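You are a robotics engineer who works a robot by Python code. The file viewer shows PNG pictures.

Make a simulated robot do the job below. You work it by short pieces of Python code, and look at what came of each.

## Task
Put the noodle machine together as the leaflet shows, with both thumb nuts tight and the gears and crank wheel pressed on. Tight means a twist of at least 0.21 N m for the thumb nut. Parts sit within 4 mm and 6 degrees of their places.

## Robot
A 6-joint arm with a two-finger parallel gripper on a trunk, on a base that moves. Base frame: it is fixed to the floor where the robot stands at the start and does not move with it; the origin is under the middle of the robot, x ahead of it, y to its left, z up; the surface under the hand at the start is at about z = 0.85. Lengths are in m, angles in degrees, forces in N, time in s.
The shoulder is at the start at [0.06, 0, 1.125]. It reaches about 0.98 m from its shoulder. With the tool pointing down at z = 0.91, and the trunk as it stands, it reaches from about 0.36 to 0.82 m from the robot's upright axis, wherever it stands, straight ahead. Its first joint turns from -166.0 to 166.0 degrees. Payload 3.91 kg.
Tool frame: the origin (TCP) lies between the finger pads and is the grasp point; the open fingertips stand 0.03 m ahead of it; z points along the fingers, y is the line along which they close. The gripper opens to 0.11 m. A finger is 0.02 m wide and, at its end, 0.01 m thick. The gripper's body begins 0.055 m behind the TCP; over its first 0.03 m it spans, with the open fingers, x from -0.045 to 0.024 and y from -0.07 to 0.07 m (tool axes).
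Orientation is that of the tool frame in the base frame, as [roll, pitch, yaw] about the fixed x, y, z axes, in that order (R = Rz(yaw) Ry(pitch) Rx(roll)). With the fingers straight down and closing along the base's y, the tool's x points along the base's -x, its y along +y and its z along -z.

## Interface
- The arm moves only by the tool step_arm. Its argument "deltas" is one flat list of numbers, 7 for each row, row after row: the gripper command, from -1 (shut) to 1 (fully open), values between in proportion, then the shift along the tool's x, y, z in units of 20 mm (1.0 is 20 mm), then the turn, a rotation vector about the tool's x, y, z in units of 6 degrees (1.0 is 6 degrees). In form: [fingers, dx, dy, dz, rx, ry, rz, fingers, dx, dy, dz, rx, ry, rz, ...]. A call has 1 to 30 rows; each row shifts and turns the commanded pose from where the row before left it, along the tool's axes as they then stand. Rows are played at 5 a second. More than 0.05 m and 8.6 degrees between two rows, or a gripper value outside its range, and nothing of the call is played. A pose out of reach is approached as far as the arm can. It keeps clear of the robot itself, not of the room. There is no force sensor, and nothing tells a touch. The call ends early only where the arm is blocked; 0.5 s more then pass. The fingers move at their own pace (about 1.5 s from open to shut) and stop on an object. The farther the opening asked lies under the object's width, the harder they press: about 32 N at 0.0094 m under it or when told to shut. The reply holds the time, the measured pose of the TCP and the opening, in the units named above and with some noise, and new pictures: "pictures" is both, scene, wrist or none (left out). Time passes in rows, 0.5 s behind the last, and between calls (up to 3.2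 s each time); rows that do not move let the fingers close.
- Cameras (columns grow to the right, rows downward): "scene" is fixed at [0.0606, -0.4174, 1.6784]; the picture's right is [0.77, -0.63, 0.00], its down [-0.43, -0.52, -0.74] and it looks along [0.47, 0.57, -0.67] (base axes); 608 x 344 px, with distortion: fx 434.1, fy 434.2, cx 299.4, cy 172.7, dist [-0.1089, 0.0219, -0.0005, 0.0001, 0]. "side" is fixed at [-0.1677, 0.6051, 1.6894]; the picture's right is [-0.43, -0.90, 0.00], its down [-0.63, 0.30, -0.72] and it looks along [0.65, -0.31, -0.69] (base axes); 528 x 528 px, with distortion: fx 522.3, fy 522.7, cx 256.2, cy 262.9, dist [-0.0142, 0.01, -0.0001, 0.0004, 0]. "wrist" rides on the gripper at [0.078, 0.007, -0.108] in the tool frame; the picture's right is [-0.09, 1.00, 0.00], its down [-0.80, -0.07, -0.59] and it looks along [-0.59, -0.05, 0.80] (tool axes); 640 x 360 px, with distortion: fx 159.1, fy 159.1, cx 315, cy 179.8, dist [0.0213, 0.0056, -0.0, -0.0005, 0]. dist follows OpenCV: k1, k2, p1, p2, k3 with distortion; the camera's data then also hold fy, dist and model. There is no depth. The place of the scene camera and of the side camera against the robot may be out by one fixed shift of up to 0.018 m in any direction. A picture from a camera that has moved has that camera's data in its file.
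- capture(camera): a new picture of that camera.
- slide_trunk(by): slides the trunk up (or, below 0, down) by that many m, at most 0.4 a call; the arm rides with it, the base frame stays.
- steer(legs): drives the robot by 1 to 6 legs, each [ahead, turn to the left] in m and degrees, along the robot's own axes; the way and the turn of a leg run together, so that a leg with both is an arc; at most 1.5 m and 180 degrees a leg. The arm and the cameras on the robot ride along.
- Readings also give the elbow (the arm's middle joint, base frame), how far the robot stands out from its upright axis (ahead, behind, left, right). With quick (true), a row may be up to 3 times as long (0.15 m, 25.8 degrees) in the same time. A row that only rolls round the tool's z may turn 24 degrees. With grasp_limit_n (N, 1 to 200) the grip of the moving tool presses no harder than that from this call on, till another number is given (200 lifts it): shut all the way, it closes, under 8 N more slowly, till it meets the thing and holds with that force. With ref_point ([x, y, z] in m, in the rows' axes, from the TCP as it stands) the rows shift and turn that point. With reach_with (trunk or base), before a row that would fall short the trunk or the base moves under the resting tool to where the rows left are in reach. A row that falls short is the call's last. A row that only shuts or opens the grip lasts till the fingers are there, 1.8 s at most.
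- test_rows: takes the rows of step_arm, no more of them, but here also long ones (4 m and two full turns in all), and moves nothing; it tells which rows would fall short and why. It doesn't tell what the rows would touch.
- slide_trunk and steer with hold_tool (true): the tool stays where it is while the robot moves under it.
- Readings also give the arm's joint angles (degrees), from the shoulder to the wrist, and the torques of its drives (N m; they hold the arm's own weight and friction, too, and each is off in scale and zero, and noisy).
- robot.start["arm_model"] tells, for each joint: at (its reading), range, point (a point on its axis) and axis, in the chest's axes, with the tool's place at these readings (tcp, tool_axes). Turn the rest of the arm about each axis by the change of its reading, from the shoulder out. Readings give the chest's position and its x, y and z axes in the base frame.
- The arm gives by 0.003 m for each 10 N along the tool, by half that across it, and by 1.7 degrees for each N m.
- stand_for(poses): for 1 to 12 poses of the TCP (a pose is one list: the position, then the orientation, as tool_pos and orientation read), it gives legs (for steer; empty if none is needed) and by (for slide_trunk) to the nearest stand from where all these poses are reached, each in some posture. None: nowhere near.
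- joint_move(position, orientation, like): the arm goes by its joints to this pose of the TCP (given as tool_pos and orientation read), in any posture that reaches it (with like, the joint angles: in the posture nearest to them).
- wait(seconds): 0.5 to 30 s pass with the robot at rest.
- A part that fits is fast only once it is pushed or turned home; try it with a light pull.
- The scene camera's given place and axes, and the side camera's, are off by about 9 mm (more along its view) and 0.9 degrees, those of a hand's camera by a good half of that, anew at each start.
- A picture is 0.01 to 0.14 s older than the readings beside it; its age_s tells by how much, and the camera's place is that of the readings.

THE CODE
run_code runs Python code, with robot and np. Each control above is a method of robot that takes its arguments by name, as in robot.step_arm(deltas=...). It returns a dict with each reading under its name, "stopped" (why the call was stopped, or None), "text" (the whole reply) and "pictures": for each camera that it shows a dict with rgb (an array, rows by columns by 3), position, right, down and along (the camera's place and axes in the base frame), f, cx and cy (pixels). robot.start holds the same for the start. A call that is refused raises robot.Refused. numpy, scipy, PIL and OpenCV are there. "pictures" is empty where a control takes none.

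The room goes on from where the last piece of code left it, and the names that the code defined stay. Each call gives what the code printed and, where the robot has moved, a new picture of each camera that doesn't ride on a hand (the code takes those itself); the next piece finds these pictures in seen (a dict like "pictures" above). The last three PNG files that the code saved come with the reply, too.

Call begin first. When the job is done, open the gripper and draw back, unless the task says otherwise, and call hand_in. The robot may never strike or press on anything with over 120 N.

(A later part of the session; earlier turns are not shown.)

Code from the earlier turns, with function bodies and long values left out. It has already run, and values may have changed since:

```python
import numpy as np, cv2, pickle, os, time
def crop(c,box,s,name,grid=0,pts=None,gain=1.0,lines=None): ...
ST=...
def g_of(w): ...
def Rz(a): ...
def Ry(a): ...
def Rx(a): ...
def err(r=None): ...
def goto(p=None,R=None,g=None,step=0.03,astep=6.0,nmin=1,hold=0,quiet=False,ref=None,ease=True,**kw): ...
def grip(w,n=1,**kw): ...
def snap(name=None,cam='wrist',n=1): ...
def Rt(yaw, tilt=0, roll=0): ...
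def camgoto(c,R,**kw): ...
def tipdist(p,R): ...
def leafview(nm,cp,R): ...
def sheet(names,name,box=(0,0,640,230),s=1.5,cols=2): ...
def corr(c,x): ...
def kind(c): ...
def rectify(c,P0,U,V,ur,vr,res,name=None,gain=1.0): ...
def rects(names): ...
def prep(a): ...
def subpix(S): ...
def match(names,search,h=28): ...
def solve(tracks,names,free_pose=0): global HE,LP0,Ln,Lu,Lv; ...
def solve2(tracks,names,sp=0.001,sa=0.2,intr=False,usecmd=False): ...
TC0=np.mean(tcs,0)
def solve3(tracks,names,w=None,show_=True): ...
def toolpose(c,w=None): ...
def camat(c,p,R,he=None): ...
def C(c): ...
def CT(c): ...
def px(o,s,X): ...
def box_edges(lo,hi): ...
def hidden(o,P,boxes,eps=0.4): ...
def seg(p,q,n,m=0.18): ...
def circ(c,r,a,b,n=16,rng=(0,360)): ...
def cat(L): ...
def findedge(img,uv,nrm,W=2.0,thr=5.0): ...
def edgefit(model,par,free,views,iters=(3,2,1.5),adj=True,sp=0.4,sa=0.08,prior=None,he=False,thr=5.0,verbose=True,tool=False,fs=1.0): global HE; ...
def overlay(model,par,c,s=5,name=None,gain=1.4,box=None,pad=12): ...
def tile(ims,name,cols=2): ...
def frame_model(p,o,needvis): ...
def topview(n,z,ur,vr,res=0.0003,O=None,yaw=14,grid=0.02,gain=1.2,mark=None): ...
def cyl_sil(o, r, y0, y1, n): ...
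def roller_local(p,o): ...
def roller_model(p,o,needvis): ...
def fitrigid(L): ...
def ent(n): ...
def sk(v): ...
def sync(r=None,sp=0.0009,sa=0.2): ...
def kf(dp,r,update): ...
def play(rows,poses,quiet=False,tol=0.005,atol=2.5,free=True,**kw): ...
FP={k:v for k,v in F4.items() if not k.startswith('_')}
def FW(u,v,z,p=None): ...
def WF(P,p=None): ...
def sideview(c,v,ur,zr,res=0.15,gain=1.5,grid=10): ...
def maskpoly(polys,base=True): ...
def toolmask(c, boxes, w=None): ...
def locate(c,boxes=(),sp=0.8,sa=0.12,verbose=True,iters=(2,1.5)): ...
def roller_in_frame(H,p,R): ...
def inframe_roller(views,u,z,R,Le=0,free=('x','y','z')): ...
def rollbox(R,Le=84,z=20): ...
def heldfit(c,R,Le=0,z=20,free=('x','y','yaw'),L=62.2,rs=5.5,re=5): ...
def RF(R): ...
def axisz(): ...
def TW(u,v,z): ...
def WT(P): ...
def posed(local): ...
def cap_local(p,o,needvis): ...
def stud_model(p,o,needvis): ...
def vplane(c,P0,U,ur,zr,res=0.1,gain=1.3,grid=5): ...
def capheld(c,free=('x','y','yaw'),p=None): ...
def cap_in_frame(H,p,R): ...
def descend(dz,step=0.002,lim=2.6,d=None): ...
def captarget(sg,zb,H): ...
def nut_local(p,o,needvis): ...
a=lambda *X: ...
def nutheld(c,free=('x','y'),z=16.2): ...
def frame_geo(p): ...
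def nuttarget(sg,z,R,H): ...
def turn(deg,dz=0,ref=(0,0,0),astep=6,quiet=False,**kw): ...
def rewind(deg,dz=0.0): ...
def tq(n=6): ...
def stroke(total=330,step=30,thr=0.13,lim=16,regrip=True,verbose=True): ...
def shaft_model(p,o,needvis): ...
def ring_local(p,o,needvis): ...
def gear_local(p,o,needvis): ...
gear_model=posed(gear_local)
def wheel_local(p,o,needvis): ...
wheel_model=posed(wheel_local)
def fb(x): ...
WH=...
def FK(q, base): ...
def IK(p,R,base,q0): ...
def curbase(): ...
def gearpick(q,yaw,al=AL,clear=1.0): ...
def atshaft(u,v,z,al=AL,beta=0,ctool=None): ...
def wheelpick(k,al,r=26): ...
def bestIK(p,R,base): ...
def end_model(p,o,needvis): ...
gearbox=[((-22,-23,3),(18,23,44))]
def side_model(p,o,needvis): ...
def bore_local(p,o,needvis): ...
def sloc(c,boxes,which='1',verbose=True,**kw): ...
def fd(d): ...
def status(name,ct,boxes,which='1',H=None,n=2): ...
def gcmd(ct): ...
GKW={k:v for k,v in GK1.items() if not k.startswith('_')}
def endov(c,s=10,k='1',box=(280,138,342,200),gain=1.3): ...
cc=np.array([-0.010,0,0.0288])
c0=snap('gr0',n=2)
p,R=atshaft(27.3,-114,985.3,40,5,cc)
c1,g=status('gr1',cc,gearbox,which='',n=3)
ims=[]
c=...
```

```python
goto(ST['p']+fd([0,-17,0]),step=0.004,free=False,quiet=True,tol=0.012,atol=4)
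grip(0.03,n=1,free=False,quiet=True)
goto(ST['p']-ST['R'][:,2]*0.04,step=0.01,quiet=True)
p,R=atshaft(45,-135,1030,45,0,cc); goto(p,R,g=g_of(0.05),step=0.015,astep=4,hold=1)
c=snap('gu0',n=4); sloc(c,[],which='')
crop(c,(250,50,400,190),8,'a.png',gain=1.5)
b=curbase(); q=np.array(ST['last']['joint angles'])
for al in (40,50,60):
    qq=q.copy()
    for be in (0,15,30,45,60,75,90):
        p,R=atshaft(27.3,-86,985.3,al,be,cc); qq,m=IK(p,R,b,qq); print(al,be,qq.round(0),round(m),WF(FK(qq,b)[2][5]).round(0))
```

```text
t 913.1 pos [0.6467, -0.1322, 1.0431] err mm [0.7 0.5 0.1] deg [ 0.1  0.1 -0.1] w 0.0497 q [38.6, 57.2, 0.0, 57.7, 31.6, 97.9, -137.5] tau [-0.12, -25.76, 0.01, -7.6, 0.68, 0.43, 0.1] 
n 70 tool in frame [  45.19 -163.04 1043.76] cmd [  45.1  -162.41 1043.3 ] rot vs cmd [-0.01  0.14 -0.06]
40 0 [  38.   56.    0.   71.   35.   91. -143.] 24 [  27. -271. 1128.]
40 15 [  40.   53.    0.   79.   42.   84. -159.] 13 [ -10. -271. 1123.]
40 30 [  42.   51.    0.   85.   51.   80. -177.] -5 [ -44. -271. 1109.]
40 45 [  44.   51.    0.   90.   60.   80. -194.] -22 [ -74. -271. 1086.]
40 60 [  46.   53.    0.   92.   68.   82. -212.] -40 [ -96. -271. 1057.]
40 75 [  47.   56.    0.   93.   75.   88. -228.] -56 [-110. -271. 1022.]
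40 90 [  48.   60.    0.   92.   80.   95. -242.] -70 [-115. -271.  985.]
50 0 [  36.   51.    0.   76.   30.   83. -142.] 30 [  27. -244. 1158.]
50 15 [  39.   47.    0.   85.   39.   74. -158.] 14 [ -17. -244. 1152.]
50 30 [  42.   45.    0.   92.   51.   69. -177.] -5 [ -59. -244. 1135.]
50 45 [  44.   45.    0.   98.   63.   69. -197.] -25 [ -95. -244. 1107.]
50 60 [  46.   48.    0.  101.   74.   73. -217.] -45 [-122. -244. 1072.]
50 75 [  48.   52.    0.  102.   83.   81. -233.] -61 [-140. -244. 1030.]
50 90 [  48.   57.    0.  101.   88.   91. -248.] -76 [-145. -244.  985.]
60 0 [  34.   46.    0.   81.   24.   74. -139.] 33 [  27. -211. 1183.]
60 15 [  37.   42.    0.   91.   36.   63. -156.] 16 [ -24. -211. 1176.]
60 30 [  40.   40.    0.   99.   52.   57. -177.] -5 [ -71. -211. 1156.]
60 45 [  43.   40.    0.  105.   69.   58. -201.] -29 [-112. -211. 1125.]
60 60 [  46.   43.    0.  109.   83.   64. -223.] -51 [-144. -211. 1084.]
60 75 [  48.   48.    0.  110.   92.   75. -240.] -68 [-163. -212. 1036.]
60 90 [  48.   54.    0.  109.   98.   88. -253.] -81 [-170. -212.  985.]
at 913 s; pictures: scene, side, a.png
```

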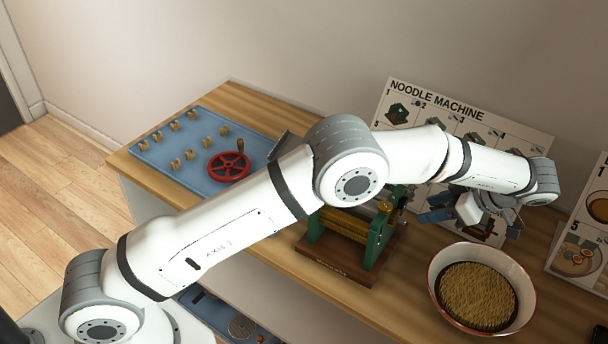

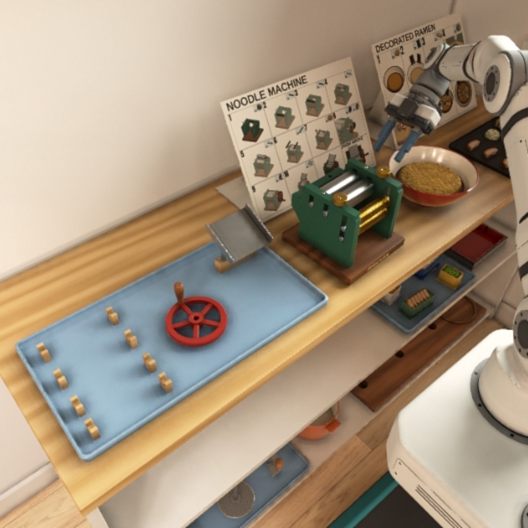

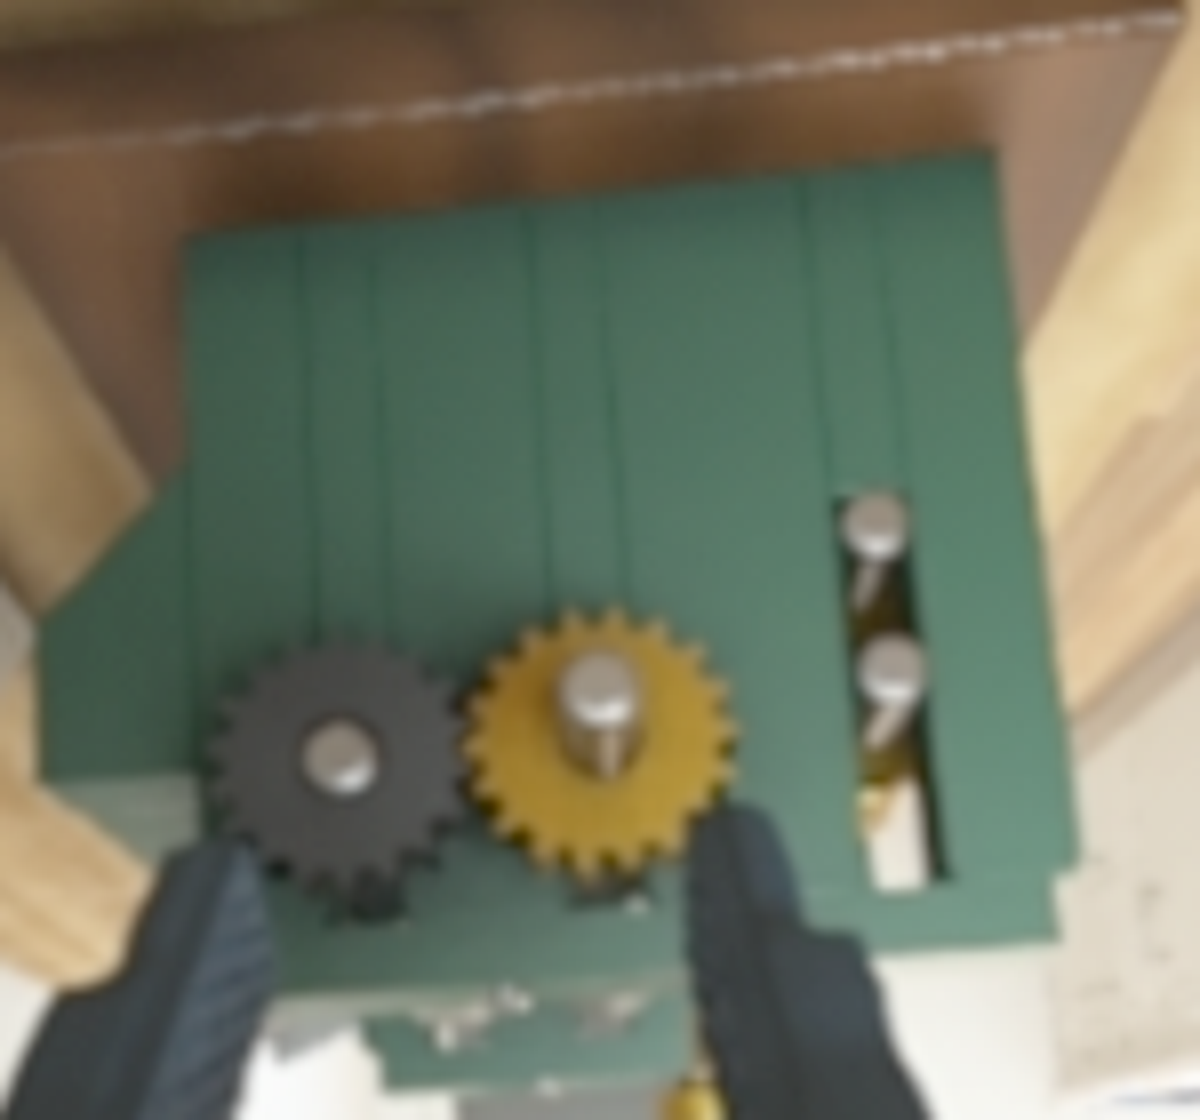

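```python
cf=np.array([0.010,0,0.0288])
def atflip(u,v,z,al,beta,ct=cf):
    R=RF(Ry(-beta)@Rt(90,90-al))@Rz(180); return FW(u,v,z)-R@ct,R
b=curbase(); qq=np.array([44,45,0,98,63,69,-17.])
for (u,v,z,al,be) in [(-20,-150,1100,80,20),(-20,-140,1040,55,55),(27.3,-86,985.3,55,55)]:
    p,R=atflip(u,v,z,al,be); qq,m=IK(p,R,b,qq); print(qq.round(0),round(m),WF(FK(qq,b)[2][5]).round(0),'cam',WF(p+R@TC0).round(0))
    print('  body corners',[WF(p+R@np.array([x,y,zz])/1000).round(0).tolist() for x in(-45,24) for y in(-70,70) for zz in(-55,-85)])
goto(FW(10,-160,1130),RF(Rt(90,10)),step=0.025,astep=5,quiet=True)
goto(FW(-40,-160,1160),RF(Rt(0,0)),step=0.025,astep=7,quiet=True)
goto(FW(-40,-160,1160),RF(Rt(-80,0)),step=0.025,astep=7)
```

```text
[41. 24.  0. 98. 26. 54. 28.] 49 [ -98. -200. 1315.] cam [ -64. -107. 1240.]
  body corners [[-111.0, -219.0, 1145.0], [-121.0, -224.0, 1172.0], [21.0, -219.0, 1193.0], [11.0, -224.0, 1220.0], [-115.0, -151.0, 1156.0], [-125.0, -156.0, 1184.0], [17.0, -151.0, 1204.0], [7.0, -156.0, 1232.0]]
[ 53.  40.   0. 101.  66.  73. -27.] 42 [-172. -282. 1147.] cam [-140. -163. 1132.]
  body corners [[-91.0, -233.0, 1004.0], [-111.0, -250.0, 1018.0], [-10.0, -233.0, 1119.0], [-30.0, -250.0, 1133.0], [-123.0, -177.0, 1027.0], [-143.0, -194.0, 1041.0], [-43.0, -177.0, 1141.0], [-63.0, -194.0, 1155.0]]
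[ 45.  44.   0. 104.  75.  66. -33.] 43 [-125. -228. 1092.] cam [ -93. -109. 1077.]
  body corners [[-43.0, -179.0, 949.0], [-63.0, -196.0, 963.0], [37.0, -179.0, 1064.0], [17.0, -196.0, 1078.0], [-76.0, -123.0, 972.0], [-96.0, -140.0, 986.0], [5.0, -123.0, 1087.0], [-15.0, -140.0, 1101.0]]
t 921.3 pos [0.5645, -0.1559, 1.16] err mm [0.4 0.2 0.3] deg [-0.1 -0.  -0.1] w 0.0497 q [33.3, 23.3, 0.0, 90.1, -0.1, 66.5, 42.6] tau [0.4, -17.74, 0.2, -8.26, 0.1, -0.13, 0.05]
at 921 s; pictures: scene, side
```

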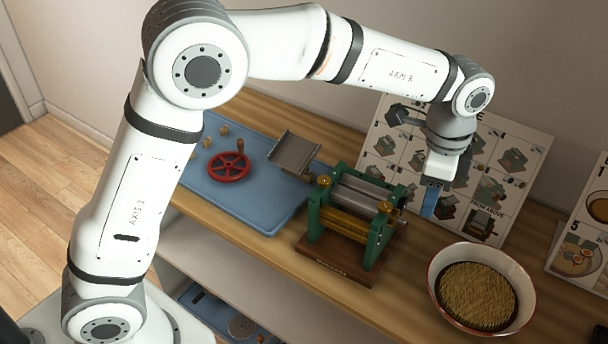

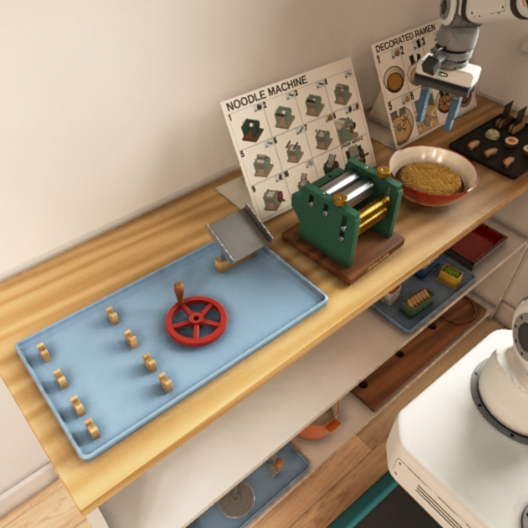

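```python
p,R=atflip(-20,-150,1090,75,25); goto(p,R,step=0.025,astep=5,quiet=True)
pf,Rf=atflip(27.3,-86,985.3,55,55)
goto(pf-Rf[:,2]*0.07+[0,0,0.01],Rf,step=0.02,astep=4,quiet=True)
goto(pf-Rf[:,2]*0.035,Rf,step=0.012,hold=1)
c=snap('gv0',n=4)
GG=dict(GKW); pw=FW(27.3,-93.9,985.3)*1000; GG.update(x=pw[0],y=pw[1],z=pw[2],yaw=10)
def multi(*ms):
    def model(p,o,nv):
        out=[m(q,o,nv) for m,q in ms]; return tuple(np.concatenate([x[i] for x in out]) for i in range(3))
    return model
endp=lambda e:dict(u1=27.4,z1=985.3,e1=e,r=5.44,which='1')
overlay(multi((gear_model,GG),(gear_model,GKW),(end_model,endp(-113.7))),{},C(c),8,'a.png',box=(240,90,400,220),gain=1.5)
cs=snap('sc','scene'); crop(cs,(300,100,560,344),4,'b.png',gain=1.2)
```

```text
t 927.0 pos [0.5819, -0.1188, 1.0117] err mm [-1.1  0.6  0.1] deg [-0.   0.  -0.1] w 0.0497 q [48.1, 42.2, 0.0, 104.2, 71.5, 68.2, -31.5] tau [0.56, -21.02, 0.01, -4.95, 0.67, 0.69, 0.05]
at 927 s; pictures: scene, side, a.png, b.png
```

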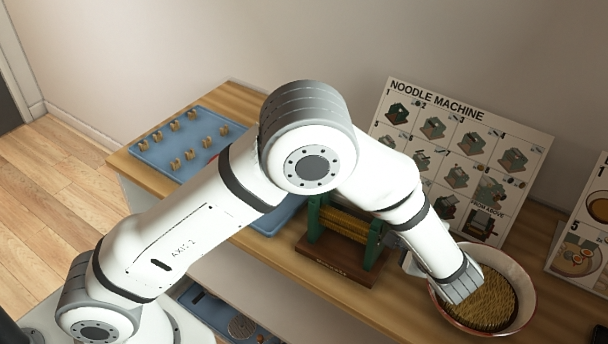

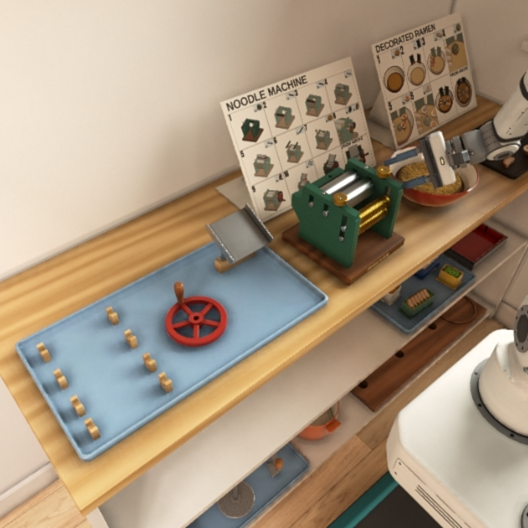

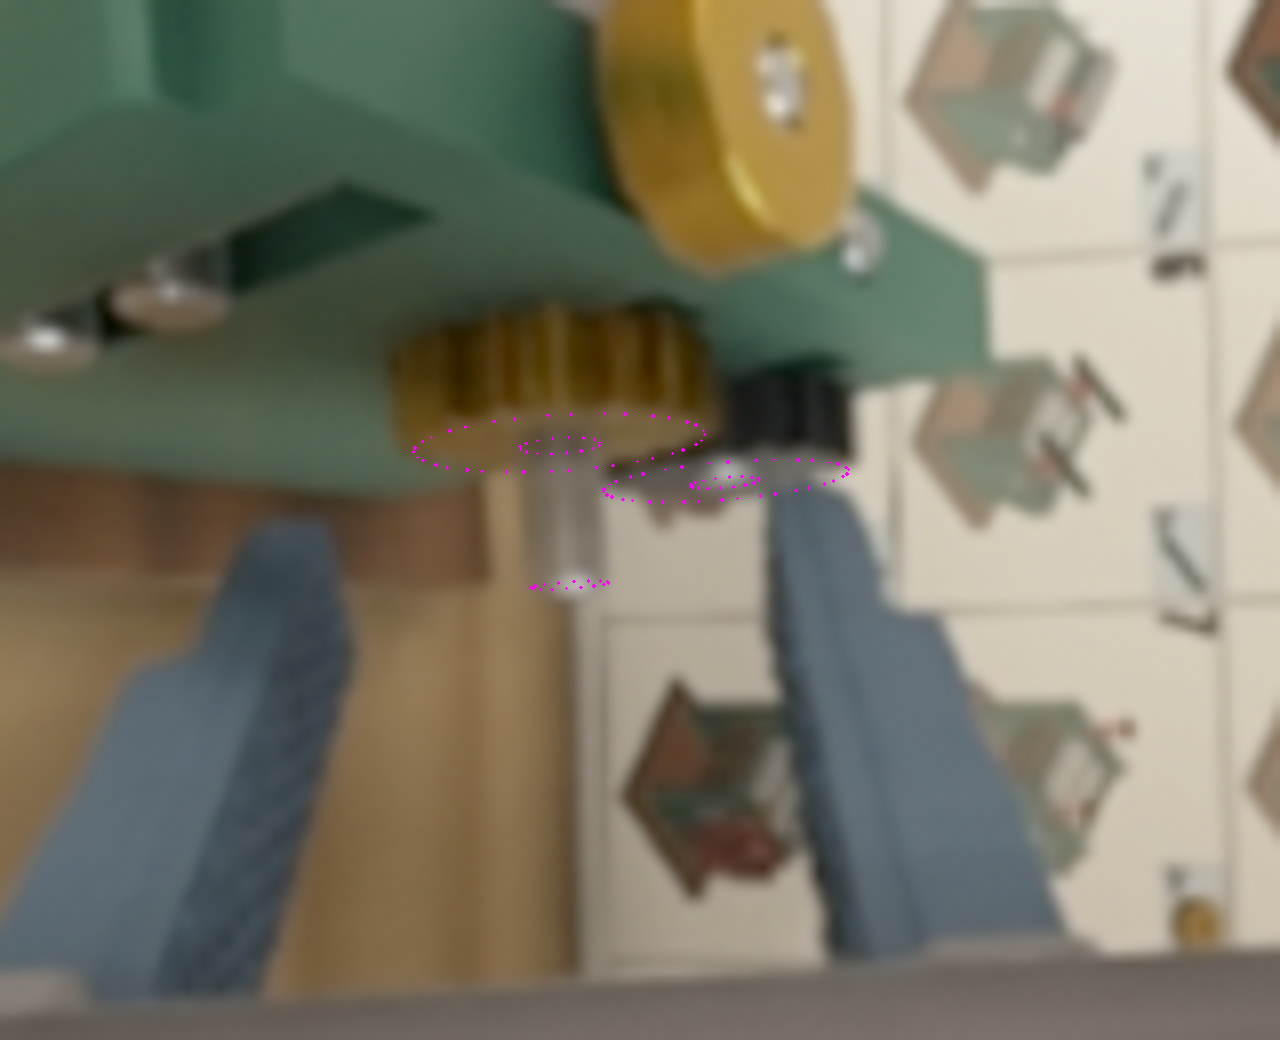

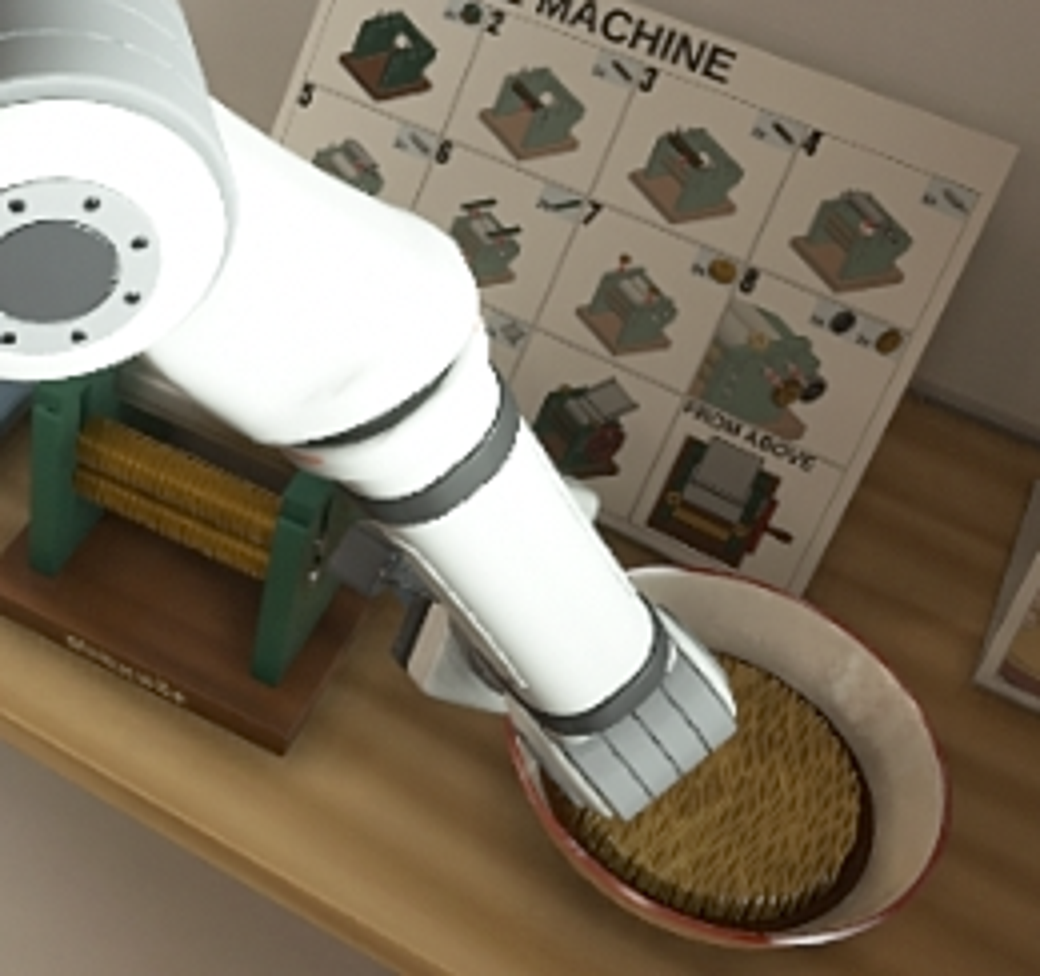

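```python
goto(pf-Rf[:,2]*0.01,Rf,step=0.008,quiet=True)
goto(pf,Rf,step=0.004,free=False)
c0=snap('gw0',n=3)
grip(0.0,n=2,free=False)
bx=(270,120,360,210)
c1=snap('gw1',n=3); ims=[crop(c0,bx,5,None,gain=1.5,grid=10),crop(c1,bx,5,None,gain=1.5,grid=10)]
t0=np.mean([ST['last']['joint torques'][0]])
for i in range(5):
    goto(ST['p']+fd([0,-1.0,0]),step=0.004,free=False,quiet=True)
    c=snap('gw%d'%(i+2),n=3); e,a=err(); r=ST['last']
    print(i,'cmd',gcmd(cf).round(1),'lag',(Rz(-FP['yaw'])@e).round(1),r['joint torques'])
    ims.append(crop(c,bx,5,None,gain=1.5,grid=10))
    if r['joint torques'][0]>2.4: break
tile(ims,'a.png',cols=4)
```

```text
t 929.5 pos [0.5999, -0.0921, 0.9968] err mm [0.5 1.1 1.6] deg [-0.   0.  -0.1] w 0.0497 q [44.7, 43.9, 0.0, 104.2, 74.8, 66.0, -32.7] tau [0.07, -21.81, 0.2, -5.07, 0.64, 0.64, 0.06] 
t 930.5 pos [0.6, -0.0944, 0.9957] err mm [ 0.6 -1.2  0.5] deg [-0.   0.  -0.1] w 0.0395 q [44.8, 44.0, 0.0, 104.2, 74.8, 66.0, -32.8] tau [0.5, -21.18, 0.0, -5.2, 0.58, 0.61, 0.08] 
0 cmd [ 27.3 -87.  985.3] lag [ 0.2 -0.3  0.5] [2.4, -20.93, -0.06, -6.0, 0.65, 0.12, 0.1]
1 cmd [ 27.3 -88.  985.3] lag [0.2 0.7 0.5] [1.83, -20.91, -0.16, -5.91, 0.69, 0.1, 0.09]
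2 cmd [ 27.3 -89.  985.3] lag [-0.4  1.6  0.6] [2.92, -21.0, -0.09, -5.95, 0.82, -0.11, 0.05]
at 932 s; pictures: scene, side, a.png
```

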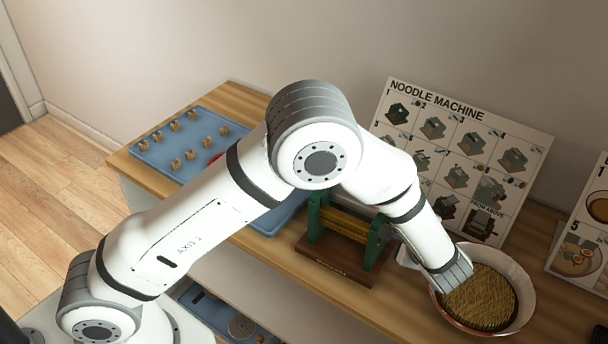

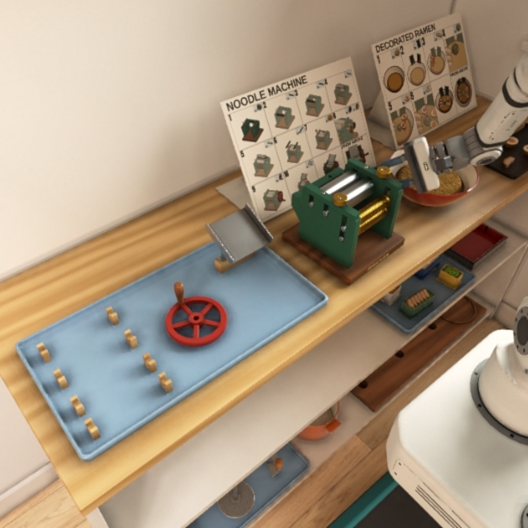

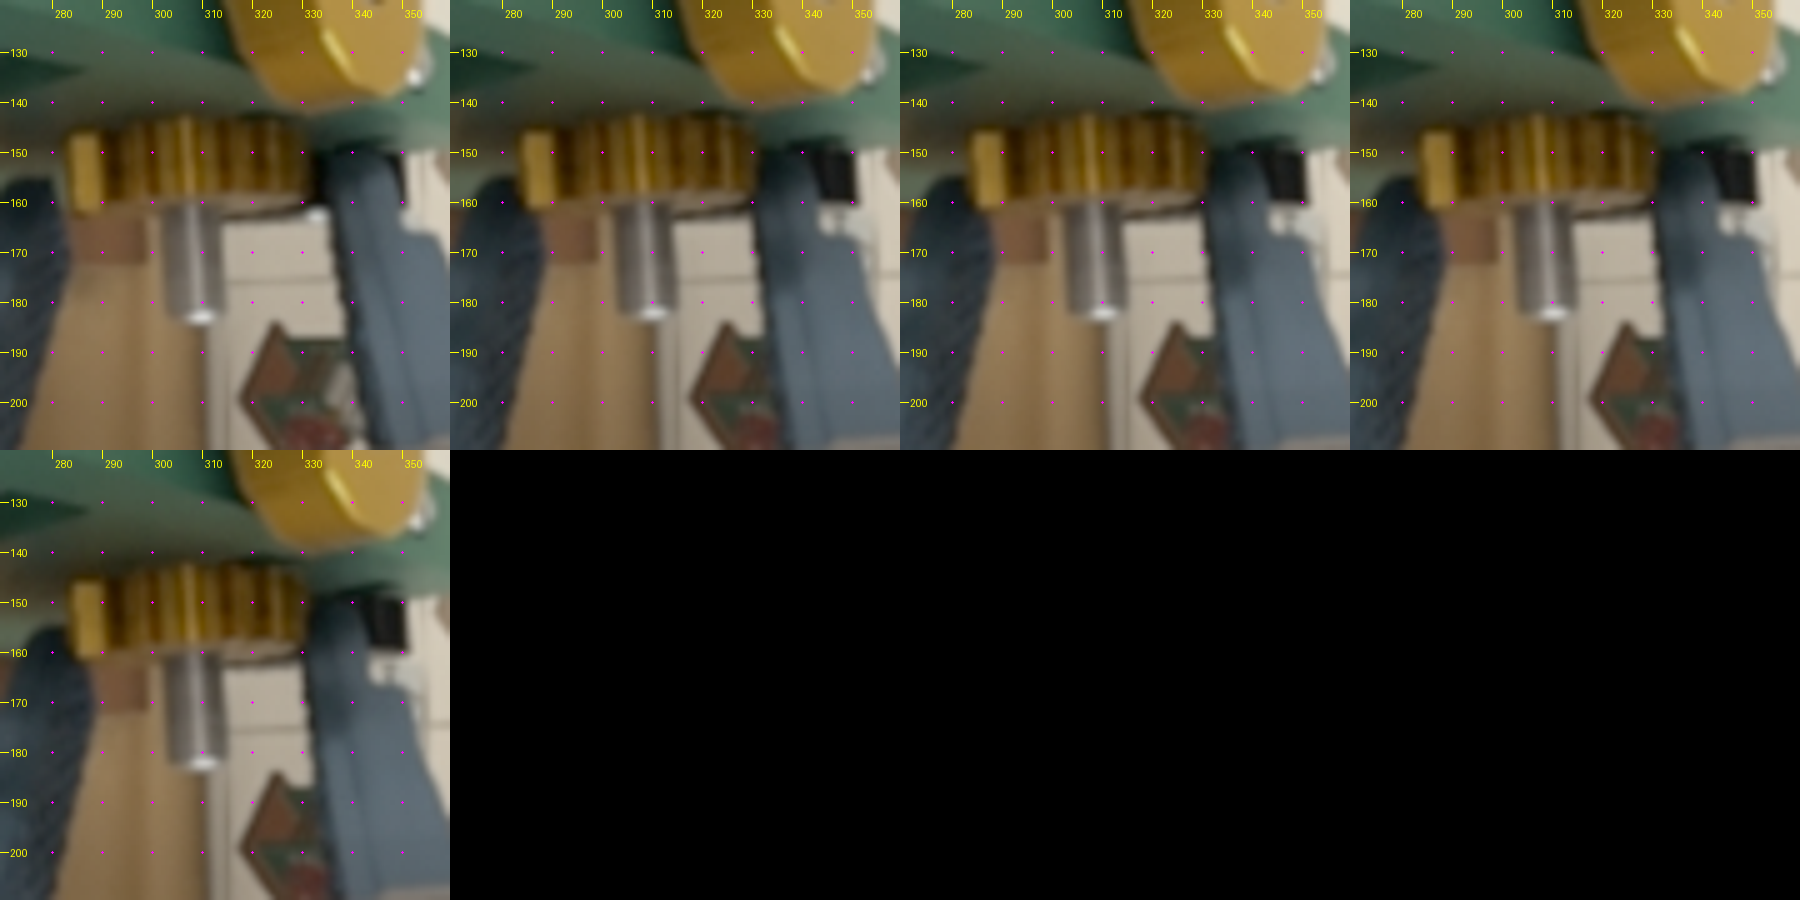

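```python
goto(ST['p']+fd([0,3+7,0]),step=0.002,free=False,tol=0.012,atol=4)
goto(ST['p']+fd([0,-6.5,0]),step=0.003,free=False,tol=0.012,atol=4)
grip(0.050,n=2,free=False)
c0=snap('gx0',n=3)
goto(ST['p']-Rf[:,2]*0.02,step=0.005,free=False,quiet=True)
goto(ST['p']-Rf[:,2]*0.05+[0,0,0.012],step=0.015,quiet=True)
c1=snap('gx1',n=3)
tile([crop(c0,bx,8,None,gain=1.5,grid=10),crop(c1,(270,100,360,190),8,None,gain=1.5,grid=10)],'a.png')
p,R=atflip(-20,-150,1100,75,25); goto(p,R,step=0.025,astep=5,quiet=True)
goto(FW(-40,-160,1160),RF(Rt(-80,0)),step=0.025,astep=6)
```

```text
t 933.1 pos [0.5996, -0.0939, 0.994] err mm [ 2.3 -7.3 -1.2] deg [-0.3  0.2 -0.7] w 0.0395 q [44.6, 43.5, 0.0, 105.0, 75.4, 65.2, -33.2] tau [-7.44, -20.0, 0.13, -0.26, -0.84, 2.9, 0.0] 
t 934.2 pos [0.5999, -0.094, 0.994] err mm [ 0.7 -1.3 -1.2] deg [-0.1  0.2 -0.2] w 0.0395 q [44.7, 43.9, 0.0, 104.3, 74.8, 65.8, -32.7] tau [-1.11, -20.86, 0.04, -5.5, 0.74, 0.88, 0.11] 
t 935.0 pos [0.5987, -0.0934, 0.9958] err mm [-0.5 -0.7  0.6] deg [-0.1  0.2 -0.2] w 0.0505 q [44.6, 43.9, 0.0, 104.2, 74.8, 65.9, -32.7] tau [0.58, -21.52, 0.04, -5.24, 0.63, 0.73, 0.03] 
t 941.5 pos [0.5642, -0.1557, 1.1593] err mm [ 0.1  0.4 -0.3] deg [-0.1 -0.3 -0.1] w 0.0505 q [33.3, 23.2, 0.0, 90.3, 0.1, 66.3, 42.7] tau [0.24, -18.66, -0.12, -7.99, 0.06, -0.1, 0.05]
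at 941 s; pictures: scene, side, a.png
```

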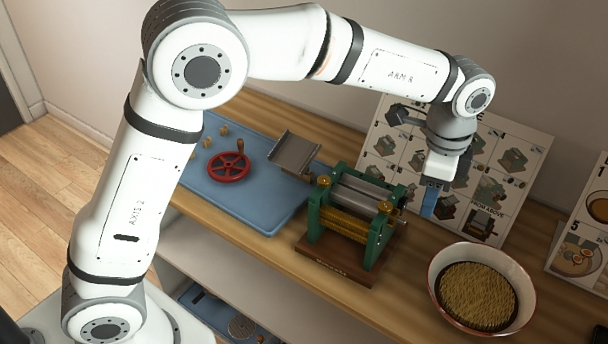

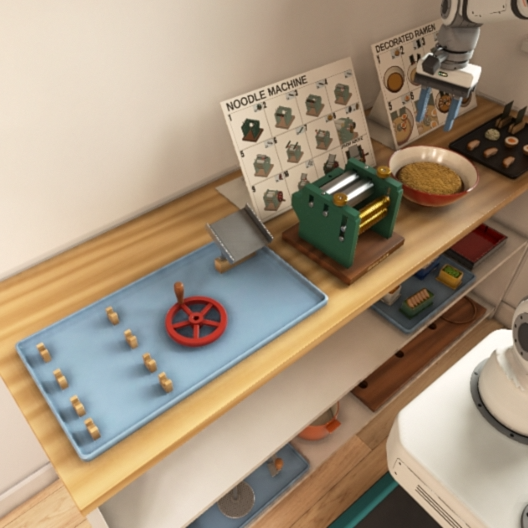

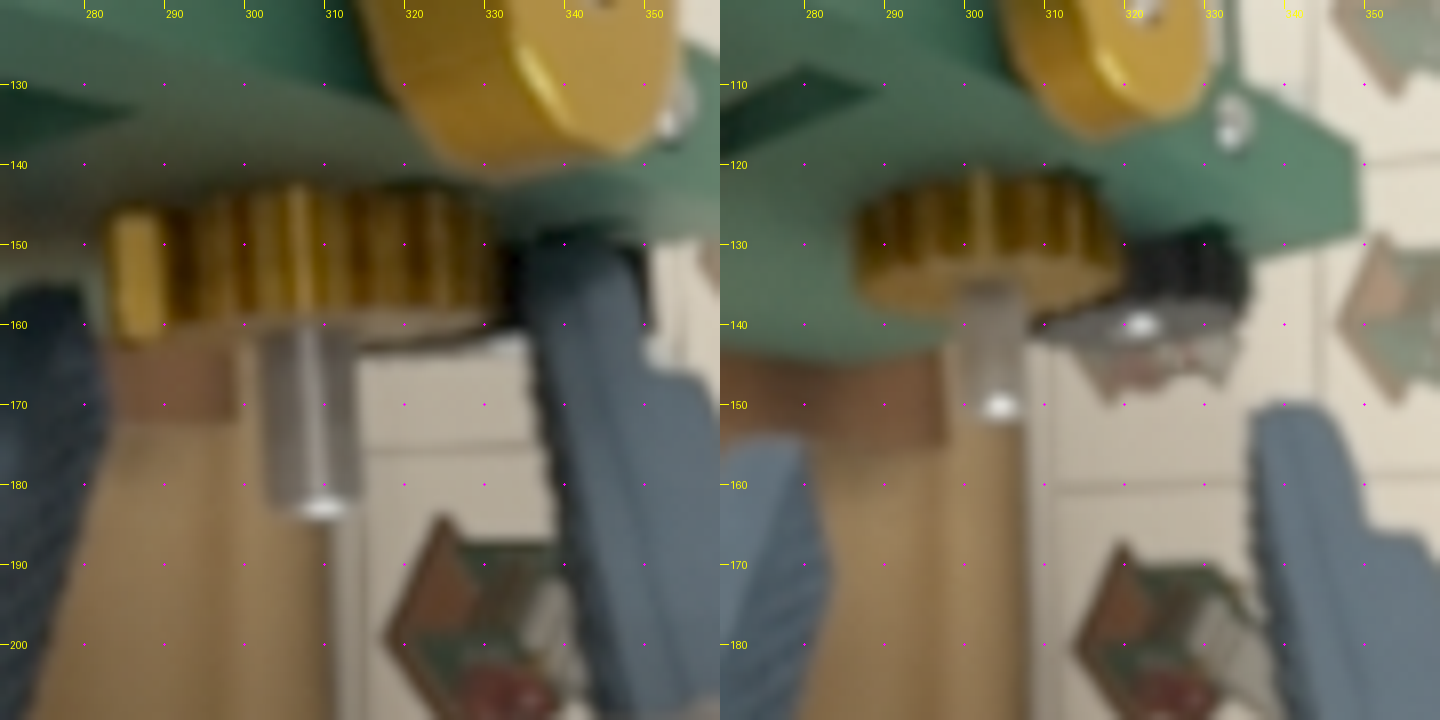

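```python
goto(FW(-20,20,1170),RF(Rt(0,0)),step=0.03,astep=7,quiet=True)
goto(TW(40,-60,1150),Rt(110,0),step=0.03,astep=7,quiet=True)
pw_,Rw=wheelpick(2,30,r=34)
b=curbase(); print(IK(pw_,Rw,b,[-30,50,0,80,-30,60,-100]))
goto(pw_-Rw[:,2]*0.07+[0,0,0.04],Rw,g=g_of(0.022),step=0.025,astep=5,hold=1)
snap('wp0',n=3)
goto(pw_-Rw[:,2]*0.04,Rw,step=0.015,hold=1)
c=snap('wp1',n=3)
W0={k:v for k,v in WH.items() if not k.startswith('_')}; W0['ro']=60
W1=edgefit(wheel_model,W0,['x','y','yaw','ro','ri','rh','r','ws'],['wp0','wp1'],iters=(2.5,2,1.5))
overlay(wheel_model,W1,C(c),7,'a.png',box=(220,50,400,220))
```

```text
(array([-41.2114,  46.964 ,   0.    , 102.9701, -55.3916,  36.2762, -55.5795]), np.float64(44.02990092405382))
t 951.1 pos [0.4191, 0.4461, 0.9928] err mm [-0.3 -0.3  0.2] deg [ 0.1 -0.  -0. ] w 0.0224 q [-45.3, 35.7, 0.0, 103.9, -44.7, 44.6, -65.6] tau [0.48, -20.44, 0.04, -6.42, -0.22, 0.08, 0.01] 
t 952.8 pos [0.4319, 0.4418, 0.9265] err mm [-1.3  0.9 -0.1] deg [ 0.1 -0.  -0. ] w 0.0224 q [-43.7, 42.9, 0.0, 103.6, -50.9, 39.2, -58.8] tau [-0.02, -21.69, -0.24, -5.31, -0.26, 0.21, 0.02] 
x=487.19(0.33) y=419.81(0.31) yaw=14.26(0.22) ro=60.30(0.12) ri=48.92(0.29) rh=14.57(0.15) r=5.89(0.16) ws=5.34(0.13)
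n [102, 94] med px [0.21, 0.25]
at 953 s; pictures: scene, side, a.png
```

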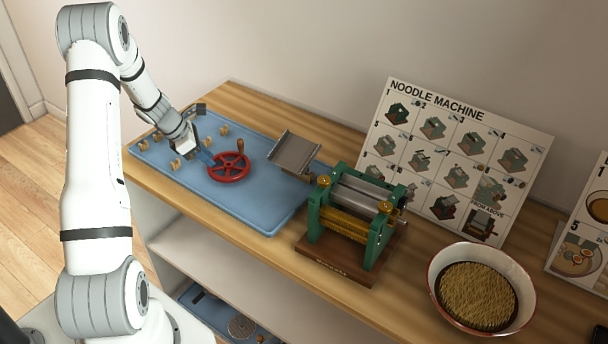

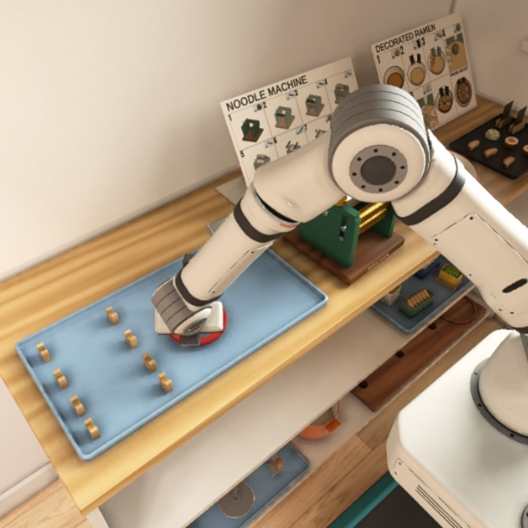

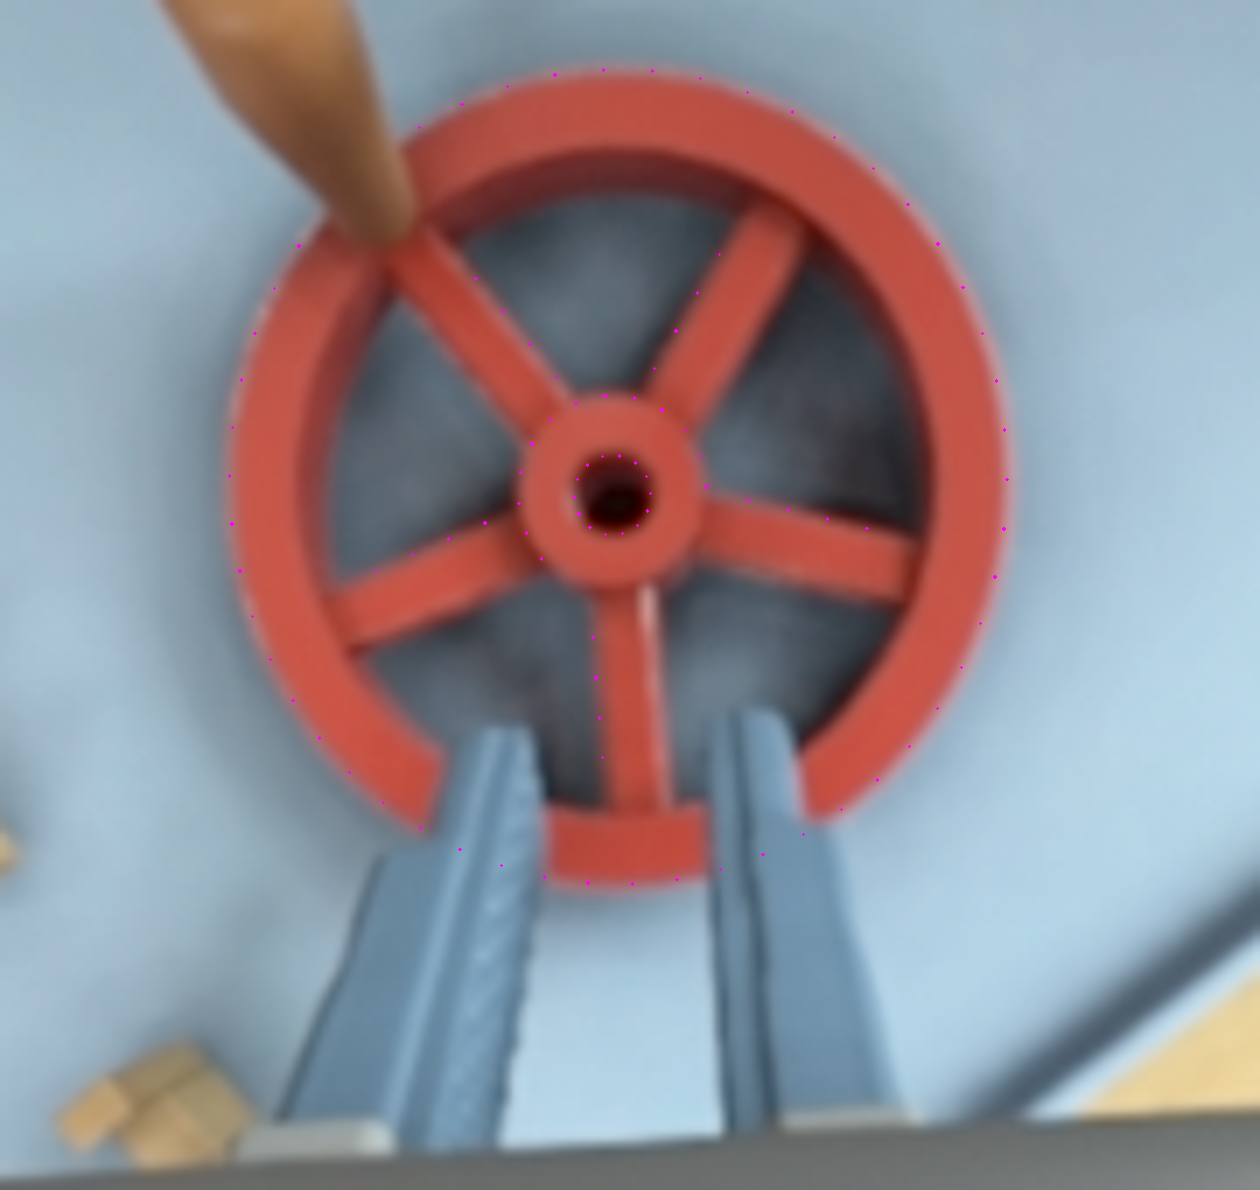

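```python
WH2={k:v for k,v in W1.items() if not k.startswith('_')}
def wpick(W,k,al,r,z=860.8):
    yaw=W['yaw']+72*k; R=Rt(yaw,-al); d=Rz(yaw)@[1,0,0]
    return np.array([W['x'],W['y'],z])/1000+d*r/1000-R@cc,R
pw_,Rw=wpick(WH2,2,30,33.3)
goto(pw_-Rw[:,2]*0.024,Rw,g=g_of(0.017),step=0.008,hold=2)
c=snap('wp2',n=3); c['mask']=toolmask(c,[])
W2=edgefit(wheel_model,WH2,['x','y','yaw'],['wp2'],iters=(2,1.5),adj=False)
W3=edgefit(wheel_model,WH2,['x','y','z','yaw'],['wp2'],iters=(2,1.5),adj=False)
goto(pw_-Rw[:,2]*0.010,Rw,step=0.005,free=False)
c=snap('wp3',n=3); c['mask']=toolmask(c,[])
W2=edgefit(wheel_model,WH2,['x','y','yaw'],['wp3'],iters=(2,1.5),adj=False)
overlay(wheel_model,W2,C(c),7,'a.png',box=(220,50,400,220))
```

```text
t 954.0 pos [0.4405, 0.4386, 0.9099] err mm [ 0.6 -0.1 -1.4] deg [ 0.1 -0.  -0.1] w 0.0177 q [-42.9, 44.8, 0.0, 103.1, -52.5, 38.1, -57.6] tau [0.15, -22.1, 0.12, -5.0, -0.32, 0.12, 0.09] 
x=487.00(0.10) y=419.46(0.09) yaw=14.39(0.24)
n [90] med px [0.34]
x=487.31(0.12) y=419.42(0.09) z=877.36(0.24) yaw=14.39(0.24)
n [88] med px [0.19]
t 955.2 pos [0.4458, 0.4352, 0.8984] err mm [-0.5 -0.9 -1. ] deg [-0.  -0.  -0.2] w 0.0177 q [-42.2, 46.3, 0.0, 102.6, -53.8, 37.2, -56.7] tau [0.22, -22.31, 0.0, -5.22, -0.27, 0.17, 0.07] 
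x=486.85(0.10) y=418.55(0.10) yaw=14.17(0.22)
n [94] med px [0.52]
at 955 s; pictures: scene, side, a.png
```

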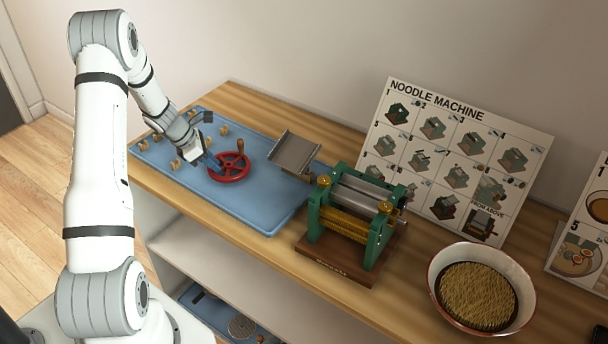

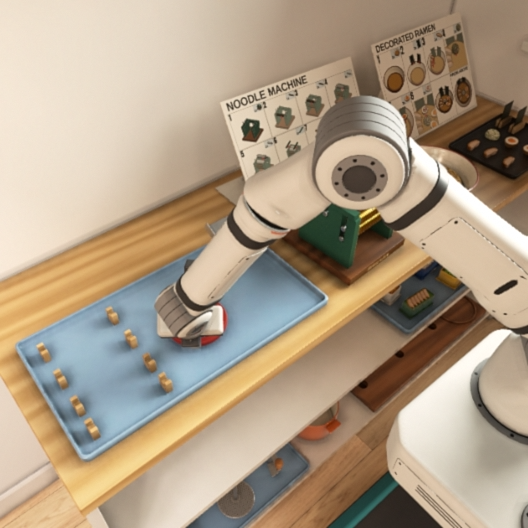

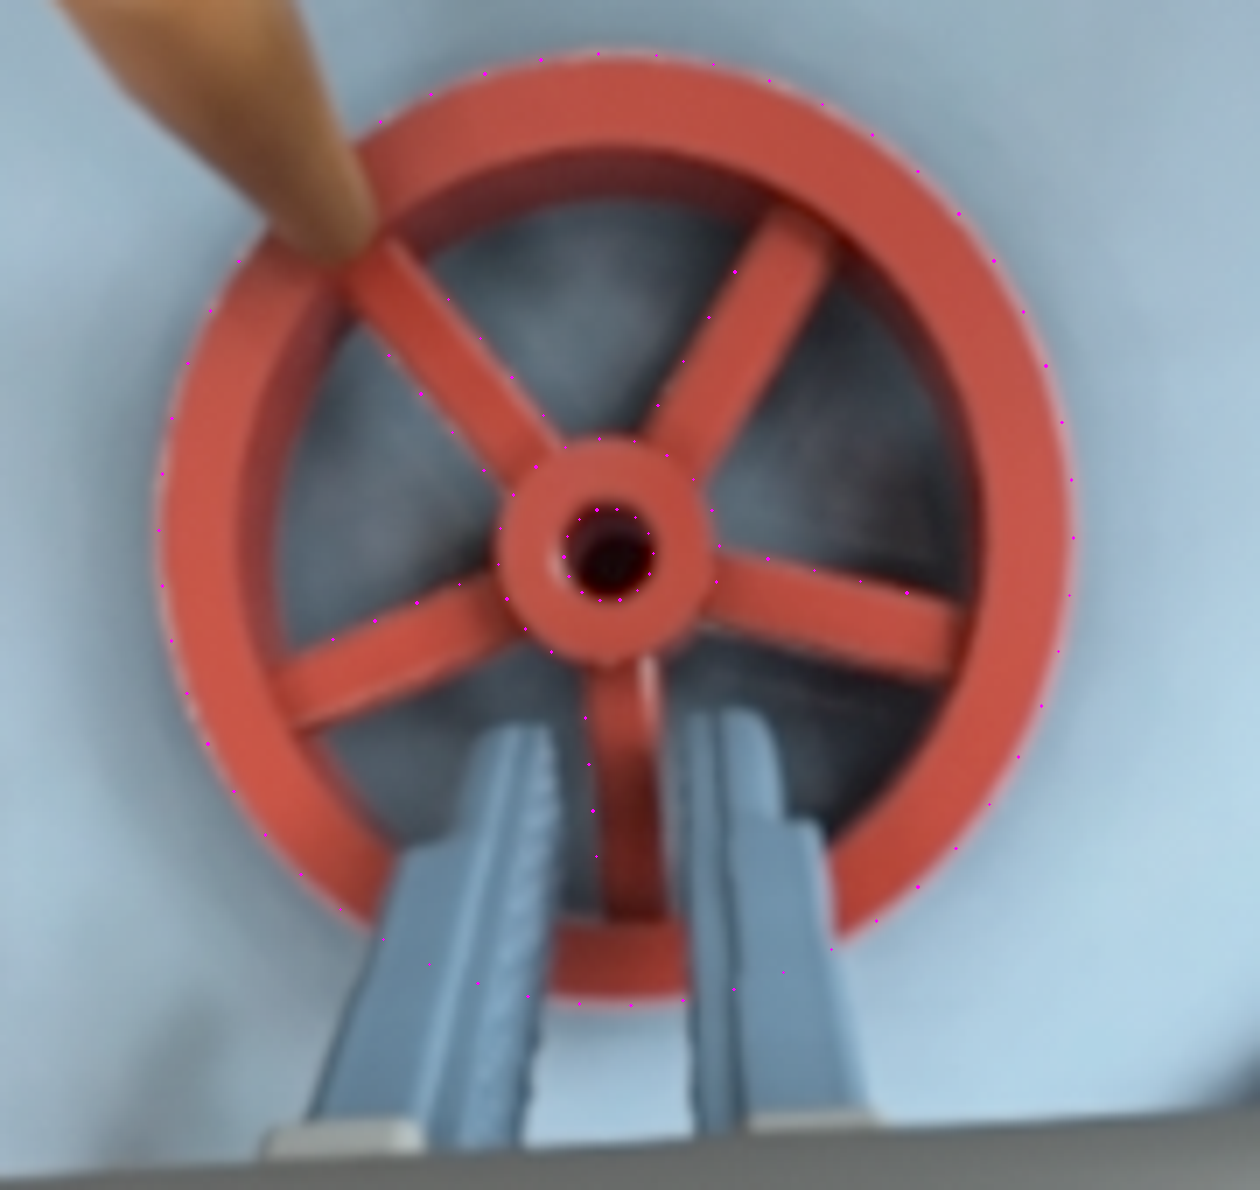

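```python
goto(pw_+[0,-0.0004,0.0003],Rw,step=0.003,free=False)
grip(0.0,n=2,free=False)
c=snap('wp4',n=4); c['mask']=toolmask(c,[]); pg,Rg=toolpose(c)
W2=edgefit(wheel_model,WH2,['x','y','z','yaw'],['wp4'],iters=(2,1.5),adj=False)
ct=Rg.T@(np.array([W2['x'],W2['y'],W2['z']])/1000-pg)*1000; print(ct)
HW={k:v for k,v in W2.items() if not k.startswith('_')}; HW.update(x=ct[0],y=ct[1],z=ct[2],yaw=0,rx=0,ry=0,R0=Rg.T@Rz(W2['yaw']))
def wfit(c,H,free=('x','y','z','yaw','rx','ry')):
    c['mask']=toolmask(c,[]); F=edgefit(wheel_model,H,list(free),[c],tool=True,iters=(3,2,1.5))
    Rr=F['R0']@Rz(F['yaw'])@Ry(F['ry'])@Rx(F['rx']); n=Rr[:,2]
    print(' axis in tool',n.round(4),'alpha',np.degrees(np.arctan2(n[0],-n[2])).round(2),'side',np.degrees(np.arcsin(n[1])).round(2))
    return {k:v for k,v in F.items() if not k.startswith('_')}
H0=wfit(c,HW)
goto(ST['p']+[0,0,0.010],step=0.002,free=False,tol=0.008,hold=2)
c=snap('wp5',n=4); H1=wfit(c,H0)
tile([overlay(wheel_model,H0,CT('wp4'),5,None,box=(220,50,400,220)),overlay(wheel_model,H1,CT(c),5,None,box=(220,50,400,220))],'a.png')
```

```text
t 956.5 pos [0.4501, 0.4352, 0.8899] err mm [-0.8  1.3 -1.1] deg [ 0.1 -0.  -0.2] w 0.0177 q [-41.7, 47.4, 0.0, 102.2, -54.8, 36.6, -56.0] tau [0.33, -22.09, -0.01, -4.98, -0.33, 0.13, 0.08] 
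t 957.5 pos [0.4509, 0.4345, 0.8914] err mm [-0.   0.6  0.4] deg [ 0.1 -0.  -0.2] w 0.0098 q [-41.7, 47.3, 0.0, 102.2, -54.8, 36.7, -56.0] tau [0.1, -22.06, -0.16, -5.5, -0.23, 0.05, 0.04] 
x=487.46(0.10) y=419.53(0.08) z=877.78(0.18) yaw=13.79(0.22)
n [89] med px [0.17]
[27.3051 -0.0874 31.5346]
x=27.44(0.14) y=0.11(0.13) z=31.50(0.19) yaw=0.13(0.24) rx=0.69(0.33) ry=-0.03(0.36)
n [90] med px [0.16]
 axis in tool [ 0.506   0.0098 -0.8625] alpha 30.4 side 0.56
t 959.2 pos [0.4524, 0.4343, 0.9017] err mm [1.5 0.4 0.7] deg [ 0.1  0.5 -0.3] w 0.0098 q [-41.4, 46.0, 0.0, 102.4, -53.1, 36.9, -58.1] tau [0.11, -24.66, 0.01, -6.93, -0.67, 0.58, 0.1] 
x=27.34(0.14) y=0.09(0.14) z=31.66(0.19) yaw=-0.03(0.25) rx=0.44(0.33) ry=-0.16(0.37)
n [90] med px [0.18]
 axis in tool [ 0.5023  0.0076 -0.8647] alpha 30.15 side 0.43
at 959 s; pictures: scene, side, a.png
```

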